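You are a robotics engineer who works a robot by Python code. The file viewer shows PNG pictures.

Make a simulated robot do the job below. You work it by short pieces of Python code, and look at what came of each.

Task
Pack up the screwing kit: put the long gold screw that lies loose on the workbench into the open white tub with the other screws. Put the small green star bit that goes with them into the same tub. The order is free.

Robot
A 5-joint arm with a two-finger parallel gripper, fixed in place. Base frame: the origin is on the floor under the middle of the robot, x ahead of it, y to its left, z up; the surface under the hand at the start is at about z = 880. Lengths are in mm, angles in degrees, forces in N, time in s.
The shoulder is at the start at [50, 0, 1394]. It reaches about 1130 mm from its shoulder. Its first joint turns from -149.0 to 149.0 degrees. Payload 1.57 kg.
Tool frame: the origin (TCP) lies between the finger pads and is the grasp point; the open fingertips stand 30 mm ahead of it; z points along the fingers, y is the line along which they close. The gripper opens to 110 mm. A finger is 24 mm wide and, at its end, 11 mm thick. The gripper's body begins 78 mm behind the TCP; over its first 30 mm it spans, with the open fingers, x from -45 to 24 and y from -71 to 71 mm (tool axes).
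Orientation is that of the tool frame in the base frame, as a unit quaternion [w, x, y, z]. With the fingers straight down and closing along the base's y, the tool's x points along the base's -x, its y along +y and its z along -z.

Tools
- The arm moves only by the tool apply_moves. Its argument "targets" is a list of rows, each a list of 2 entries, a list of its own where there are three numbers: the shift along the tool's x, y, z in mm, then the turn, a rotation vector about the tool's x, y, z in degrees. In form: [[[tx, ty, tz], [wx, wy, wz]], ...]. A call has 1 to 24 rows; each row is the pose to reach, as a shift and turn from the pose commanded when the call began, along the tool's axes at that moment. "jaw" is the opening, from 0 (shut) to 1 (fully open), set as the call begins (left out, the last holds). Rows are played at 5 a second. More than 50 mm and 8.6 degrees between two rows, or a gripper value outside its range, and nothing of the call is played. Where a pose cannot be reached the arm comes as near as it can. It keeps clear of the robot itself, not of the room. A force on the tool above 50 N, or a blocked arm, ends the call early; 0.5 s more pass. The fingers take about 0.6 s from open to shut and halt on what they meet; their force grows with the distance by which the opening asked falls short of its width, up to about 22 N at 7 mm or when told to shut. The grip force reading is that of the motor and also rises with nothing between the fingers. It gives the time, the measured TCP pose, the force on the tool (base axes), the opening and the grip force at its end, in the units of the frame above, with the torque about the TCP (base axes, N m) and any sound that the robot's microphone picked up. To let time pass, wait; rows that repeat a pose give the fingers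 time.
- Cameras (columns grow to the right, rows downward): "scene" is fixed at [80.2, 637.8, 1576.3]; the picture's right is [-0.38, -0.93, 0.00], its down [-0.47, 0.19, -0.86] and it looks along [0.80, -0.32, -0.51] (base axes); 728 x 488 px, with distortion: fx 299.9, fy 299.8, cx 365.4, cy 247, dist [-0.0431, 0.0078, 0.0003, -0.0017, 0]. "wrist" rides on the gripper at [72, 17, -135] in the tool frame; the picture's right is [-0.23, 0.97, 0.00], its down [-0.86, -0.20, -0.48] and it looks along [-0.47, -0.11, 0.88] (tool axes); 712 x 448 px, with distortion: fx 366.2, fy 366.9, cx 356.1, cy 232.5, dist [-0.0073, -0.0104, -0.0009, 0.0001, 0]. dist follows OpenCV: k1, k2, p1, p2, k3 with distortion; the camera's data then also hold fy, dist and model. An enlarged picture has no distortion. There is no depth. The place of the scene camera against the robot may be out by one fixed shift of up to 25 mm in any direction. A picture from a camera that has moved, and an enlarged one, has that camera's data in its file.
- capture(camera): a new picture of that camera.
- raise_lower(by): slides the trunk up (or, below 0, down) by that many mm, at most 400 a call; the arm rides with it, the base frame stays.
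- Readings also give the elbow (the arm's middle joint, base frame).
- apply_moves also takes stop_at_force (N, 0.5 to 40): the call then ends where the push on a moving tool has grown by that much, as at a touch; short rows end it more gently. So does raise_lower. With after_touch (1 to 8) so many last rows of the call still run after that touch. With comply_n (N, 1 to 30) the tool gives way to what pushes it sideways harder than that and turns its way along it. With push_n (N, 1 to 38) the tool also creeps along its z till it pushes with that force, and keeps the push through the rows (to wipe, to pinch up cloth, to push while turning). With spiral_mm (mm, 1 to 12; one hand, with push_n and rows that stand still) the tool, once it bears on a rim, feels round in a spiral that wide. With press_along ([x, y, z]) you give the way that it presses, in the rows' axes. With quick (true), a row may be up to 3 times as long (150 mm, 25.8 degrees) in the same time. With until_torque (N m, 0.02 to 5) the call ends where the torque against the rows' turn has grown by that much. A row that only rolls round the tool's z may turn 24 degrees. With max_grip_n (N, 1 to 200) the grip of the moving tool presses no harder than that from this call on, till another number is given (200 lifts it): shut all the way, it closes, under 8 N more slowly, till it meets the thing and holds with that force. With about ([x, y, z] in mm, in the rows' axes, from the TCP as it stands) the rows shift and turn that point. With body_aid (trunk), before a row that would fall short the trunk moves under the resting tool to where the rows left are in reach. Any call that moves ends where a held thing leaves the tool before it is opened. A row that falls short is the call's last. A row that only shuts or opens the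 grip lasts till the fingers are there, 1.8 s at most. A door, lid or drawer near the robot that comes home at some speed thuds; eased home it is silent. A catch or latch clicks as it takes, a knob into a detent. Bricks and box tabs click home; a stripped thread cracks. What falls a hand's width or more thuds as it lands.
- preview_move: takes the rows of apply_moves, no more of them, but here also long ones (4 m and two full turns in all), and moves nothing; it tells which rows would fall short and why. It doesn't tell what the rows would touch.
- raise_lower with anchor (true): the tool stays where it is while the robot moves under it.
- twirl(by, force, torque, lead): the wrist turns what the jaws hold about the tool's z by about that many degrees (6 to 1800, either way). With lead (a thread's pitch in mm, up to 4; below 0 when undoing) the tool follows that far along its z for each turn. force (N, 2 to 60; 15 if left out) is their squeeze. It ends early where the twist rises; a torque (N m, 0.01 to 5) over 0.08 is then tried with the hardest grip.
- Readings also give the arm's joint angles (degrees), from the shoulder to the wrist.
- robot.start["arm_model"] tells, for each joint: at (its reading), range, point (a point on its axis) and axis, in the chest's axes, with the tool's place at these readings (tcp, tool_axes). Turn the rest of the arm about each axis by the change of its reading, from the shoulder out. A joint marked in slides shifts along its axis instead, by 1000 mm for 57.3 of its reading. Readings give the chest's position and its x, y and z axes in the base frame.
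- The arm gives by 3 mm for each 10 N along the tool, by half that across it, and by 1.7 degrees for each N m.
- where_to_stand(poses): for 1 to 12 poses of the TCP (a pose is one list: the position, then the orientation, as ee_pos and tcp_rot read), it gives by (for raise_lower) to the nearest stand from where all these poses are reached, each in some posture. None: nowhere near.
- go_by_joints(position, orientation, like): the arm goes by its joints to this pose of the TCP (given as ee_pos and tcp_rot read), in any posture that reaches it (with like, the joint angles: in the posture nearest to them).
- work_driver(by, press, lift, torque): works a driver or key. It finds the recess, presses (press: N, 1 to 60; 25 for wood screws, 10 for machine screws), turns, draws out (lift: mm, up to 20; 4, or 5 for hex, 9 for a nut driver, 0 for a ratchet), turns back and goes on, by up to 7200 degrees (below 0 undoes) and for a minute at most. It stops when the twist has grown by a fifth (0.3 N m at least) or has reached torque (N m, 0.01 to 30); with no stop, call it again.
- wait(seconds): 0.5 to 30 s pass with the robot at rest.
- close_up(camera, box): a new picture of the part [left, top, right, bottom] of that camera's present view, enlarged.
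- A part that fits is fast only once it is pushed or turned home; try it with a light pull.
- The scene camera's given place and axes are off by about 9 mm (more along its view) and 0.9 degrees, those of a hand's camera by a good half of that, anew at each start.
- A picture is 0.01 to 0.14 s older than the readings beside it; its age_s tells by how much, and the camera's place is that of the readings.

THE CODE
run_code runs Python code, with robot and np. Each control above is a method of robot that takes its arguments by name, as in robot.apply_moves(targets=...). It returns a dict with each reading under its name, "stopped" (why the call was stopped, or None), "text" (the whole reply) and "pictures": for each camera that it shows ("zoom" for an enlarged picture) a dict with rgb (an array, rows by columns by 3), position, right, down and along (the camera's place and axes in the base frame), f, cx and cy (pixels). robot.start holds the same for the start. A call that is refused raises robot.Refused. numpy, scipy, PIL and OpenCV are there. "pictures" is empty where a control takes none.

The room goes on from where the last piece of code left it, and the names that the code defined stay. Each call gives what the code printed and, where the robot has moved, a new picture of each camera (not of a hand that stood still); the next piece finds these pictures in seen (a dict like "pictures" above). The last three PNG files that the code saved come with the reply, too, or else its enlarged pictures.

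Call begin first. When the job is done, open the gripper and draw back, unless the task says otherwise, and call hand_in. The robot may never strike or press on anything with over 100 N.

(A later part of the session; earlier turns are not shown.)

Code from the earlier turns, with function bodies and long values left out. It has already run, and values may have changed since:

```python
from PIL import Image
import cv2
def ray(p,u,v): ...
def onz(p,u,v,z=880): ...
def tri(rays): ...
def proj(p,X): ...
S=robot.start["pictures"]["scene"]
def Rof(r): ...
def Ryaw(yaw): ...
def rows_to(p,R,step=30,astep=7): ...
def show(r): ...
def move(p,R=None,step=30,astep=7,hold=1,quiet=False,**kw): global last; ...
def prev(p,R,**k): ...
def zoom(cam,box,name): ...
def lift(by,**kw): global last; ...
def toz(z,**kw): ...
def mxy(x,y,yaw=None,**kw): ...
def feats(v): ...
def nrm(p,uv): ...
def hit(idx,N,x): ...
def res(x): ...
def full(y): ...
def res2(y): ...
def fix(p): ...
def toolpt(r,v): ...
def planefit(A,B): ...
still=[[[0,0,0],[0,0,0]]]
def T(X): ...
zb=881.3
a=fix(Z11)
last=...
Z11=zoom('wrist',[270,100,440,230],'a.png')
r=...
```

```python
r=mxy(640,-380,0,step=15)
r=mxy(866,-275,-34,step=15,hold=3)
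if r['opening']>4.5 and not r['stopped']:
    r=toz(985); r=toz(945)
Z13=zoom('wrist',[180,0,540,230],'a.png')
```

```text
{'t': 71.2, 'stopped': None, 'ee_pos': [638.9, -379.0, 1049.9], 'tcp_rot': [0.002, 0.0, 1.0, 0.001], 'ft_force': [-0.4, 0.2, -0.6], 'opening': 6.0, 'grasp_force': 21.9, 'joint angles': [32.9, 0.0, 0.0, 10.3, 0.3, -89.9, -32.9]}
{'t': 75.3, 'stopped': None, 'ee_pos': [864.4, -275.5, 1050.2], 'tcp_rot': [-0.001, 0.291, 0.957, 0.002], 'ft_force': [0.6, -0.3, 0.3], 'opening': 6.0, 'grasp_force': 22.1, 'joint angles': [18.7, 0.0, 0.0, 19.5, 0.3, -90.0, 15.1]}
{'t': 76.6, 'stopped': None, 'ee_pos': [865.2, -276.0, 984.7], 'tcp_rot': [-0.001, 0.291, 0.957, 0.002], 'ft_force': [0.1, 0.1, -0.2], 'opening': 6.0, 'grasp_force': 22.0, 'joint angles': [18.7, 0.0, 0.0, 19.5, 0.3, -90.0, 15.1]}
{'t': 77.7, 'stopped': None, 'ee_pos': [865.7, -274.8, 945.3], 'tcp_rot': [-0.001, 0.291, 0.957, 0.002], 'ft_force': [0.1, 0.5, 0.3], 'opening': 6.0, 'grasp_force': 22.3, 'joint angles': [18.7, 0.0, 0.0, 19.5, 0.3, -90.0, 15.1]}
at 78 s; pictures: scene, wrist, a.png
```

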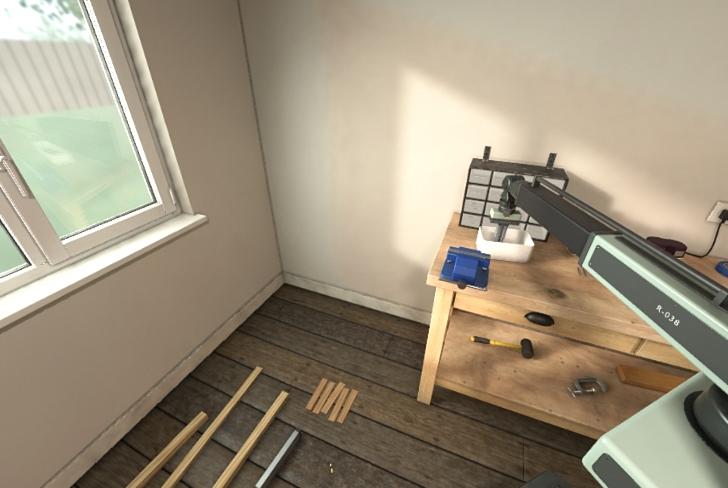

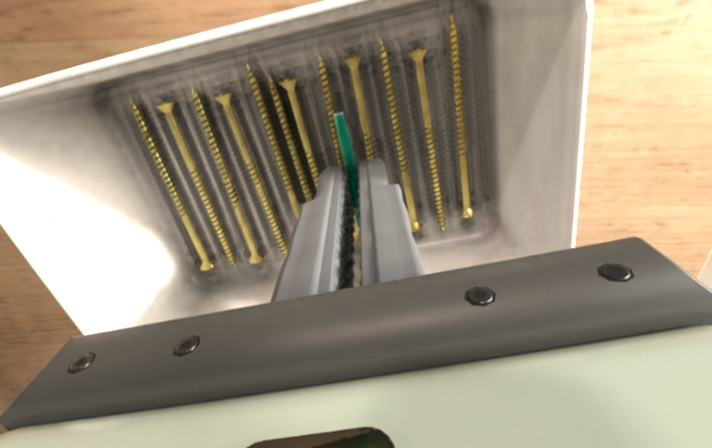

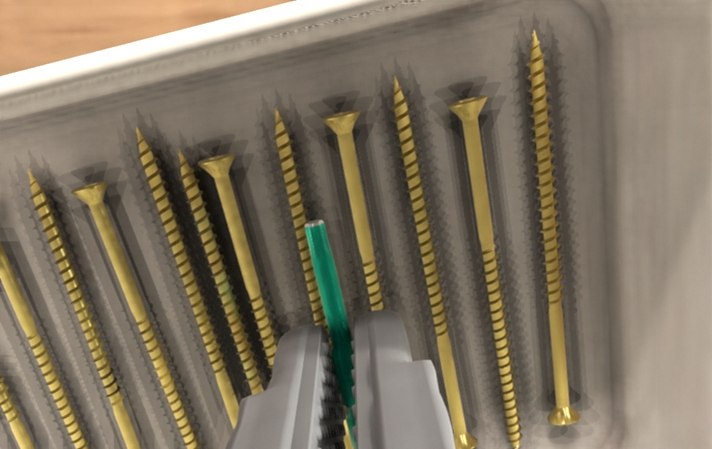

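```python
r=toz(935); r=toz(930.5)
r=robot.apply_moves(targets=still*6,jaw=0.2);show(r);last=r
r=toz(1060)
r=robot.apply_moves(targets=still*5,jaw=1.0);show(r);last=r
Z14=zoom('wrist',[120,0,560,280],'a.png')
```

```text
{'t': 78.4, 'stopped': None, 'ee_pos': [867.0, -275.2, 934.0], 'tcp_rot': [-0.001, 0.291, 0.957, 0.002], 'ft_force': [-1.1, -0.1, -0.5], 'opening': 6.0, 'grasp_force': 22.0, 'joint angles': [18.7, 0.0, 0.0, 19.5, 0.3, -90.1, 15.1]}
{'t': 79.1, 'stopped': None, 'ee_pos': [865.2, -275.7, 930.7], 'tcp_rot': [-0.001, 0.291, 0.957, 0.002], 'ft_force': [0.8, -0.1, 0.2], 'opening': 6.0, 'grasp_force': 21.8, 'joint angles': [18.7, 0.0, 0.0, 19.5, 0.3, -90.1, 15.1]}
{'t': 80.7, 'stopped': None, 'ee_pos': [865.3, -275.7, 930.8], 'tcp_rot': [-0.001, 0.291, 0.957, 0.002], 'ft_force': [0.4, -0.4, 0.7], 'opening': 21.9, 'grasp_force': 0.1, 'joint angles': [18.7, 0.0, 0.0, 19.5, 0.2, -90.1, 15.1]}
{'t': 82.7, 'stopped': None, 'ee_pos': [864.5, -274.6, 1060.4], 'tcp_rot': [-0.001, 0.291, 0.957, 0.002], 'ft_force': [-0.3, 0.4, 0.3], 'opening': 21.9, 'grasp_force': 0.0, 'joint angles': [18.7, 0.0, 0.0, 19.5, 0.2, -90.1, 15.1]}
{'t': 85.2, 'stopped': None, 'ee_pos': [865.3, -274.6, 1059.9], 'tcp_rot': [-0.002, 0.291, 0.957, 0.003], 'ft_force': [0.0, 0.8, 0.0], 'opening': 110.0, 'grasp_force': 0.0, 'joint angles': [18.7, 0.0, 0.0, 19.5, 0.2, -90.1, 15.0]}
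at 85 s; pictures: scene, wrist, a.png
```

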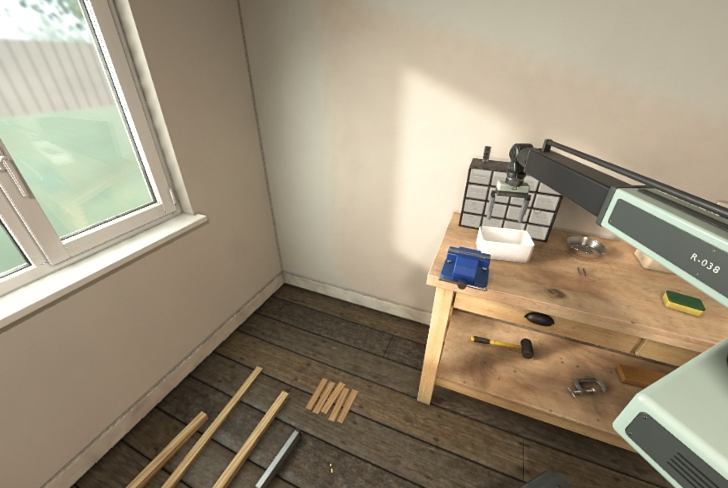

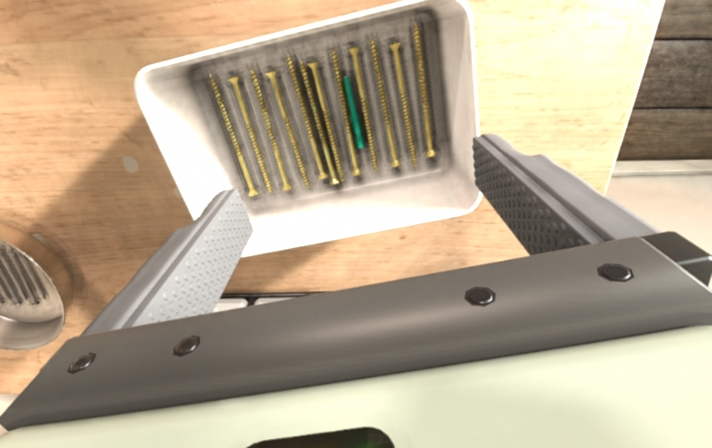

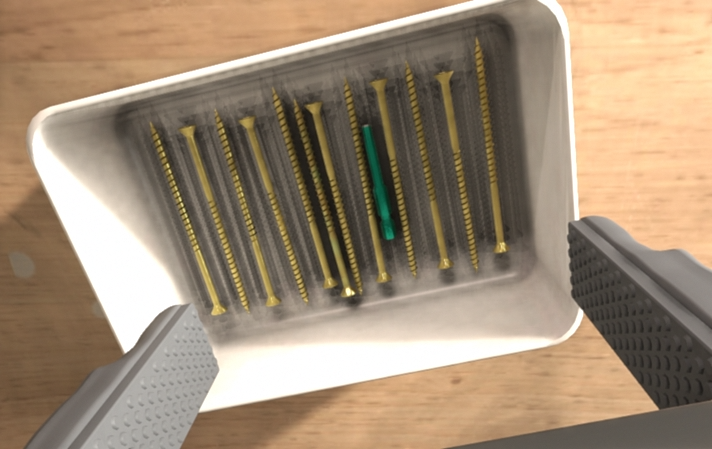

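```python
r=toz(1156.6)
r=mxy(640,-330,-15)
r=mxy(425.6,-408.2,0,hold=3)
Z=zoom('scene',[420,140,728,346],'a.png')
Sn=robot.capture(camera='scene')['pictures']['scene']
d=np.abs(Sn['rgb'].astype(int)-S['rgb'].astype(int)).max(2)
Image.fromarray(cv2.resize(np.clip(d*4,0,255).astype(np.uint8)[140:346,420:728],None,fx=2.4,fy=2.4)).save('b.png')
```

```text
{'t': 86.9, 'stopped': None, 'ee_pos': [864.8, -275.5, 1156.9], 'tcp_rot': [-0.002, 0.291, 0.957, 0.003], 'ft_force': [-1.1, -0.2, -0.7], 'opening': 110.0, 'grasp_force': 0.2, 'joint angles': [18.7, 0.0, 0.0, 19.5, 0.2, -90.1, 15.1]}
{'t': 89.2, 'stopped': None, 'ee_pos': [636.6, -329.6, 1157.5], 'tcp_rot': [0.001, 0.131, 0.991, 0.001], 'ft_force': [0.2, 0.0, 0.4], 'opening': 110.0, 'grasp_force': 0.0, 'joint angles': [29.4, 0.0, 0.0, 8.7, 0.2, -89.9, -14.4]}
t: 90.9
ee_pos: [503.3, -381.4, 1157.7]
tcp_rot: [0.002, 0.049, 0.999, 0.002]
ft_force: [-0.5, 0.5, 0.4]
ft_torque: [-0.01, 0.0, -0.01]
opening: 110.0
grasp_force: 0.1
joint angles: [40.1, 0.0, 0.0, 4.2, 0.3, -89.9, -34.4]
elbow: [429.0, -317.1, 1396.3]
out of reach, approached as far as the arm can: row 6 (row 6: the arm can't take that pose from this posture; short by 30.0 mm and 2.0 degrees)
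joints allow a turn about the tool's z of: [200.0, -130.0]
trunk travel left (down, up): [-890.0, 80.0]
chest position: [-0.4, 0.8, 1394.9]
chest axes: [[1.0, 0.0, 0.0002], [0.0, 1.0, 0.0001], [-0.0002, -0.0001, 1.0]]
stops so far: 1, the hardest at 94 N
at 91 s; pictures: scene, wrist, a.png, b.png
```

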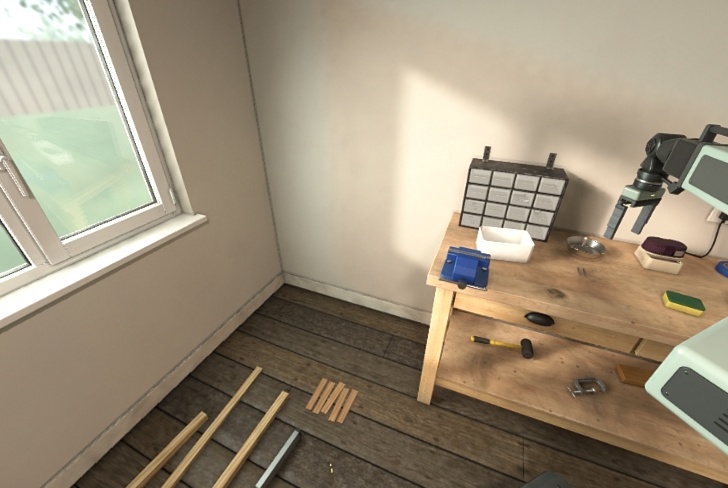

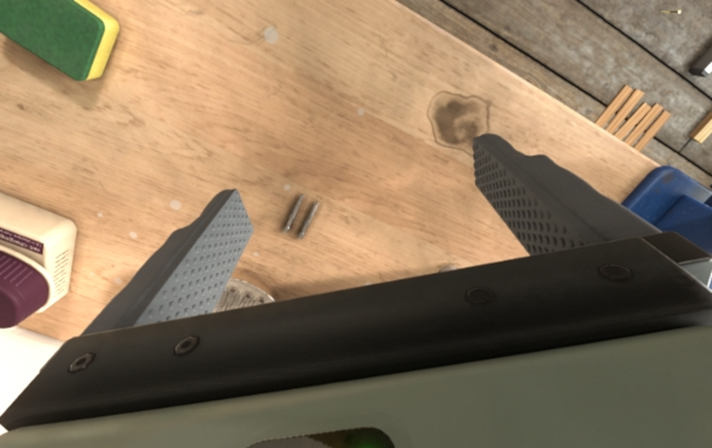

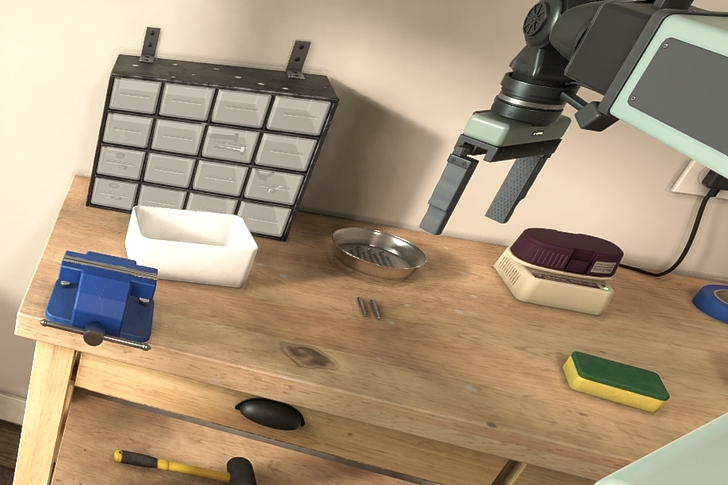

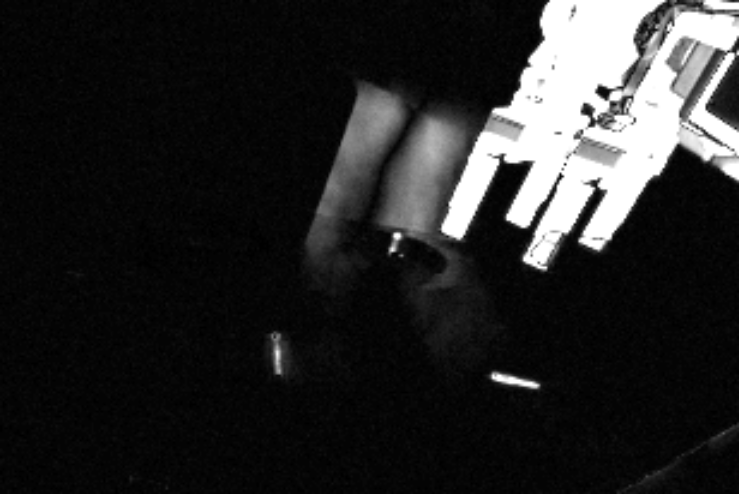

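Request:
hand_in()

```text
Handed in.
```

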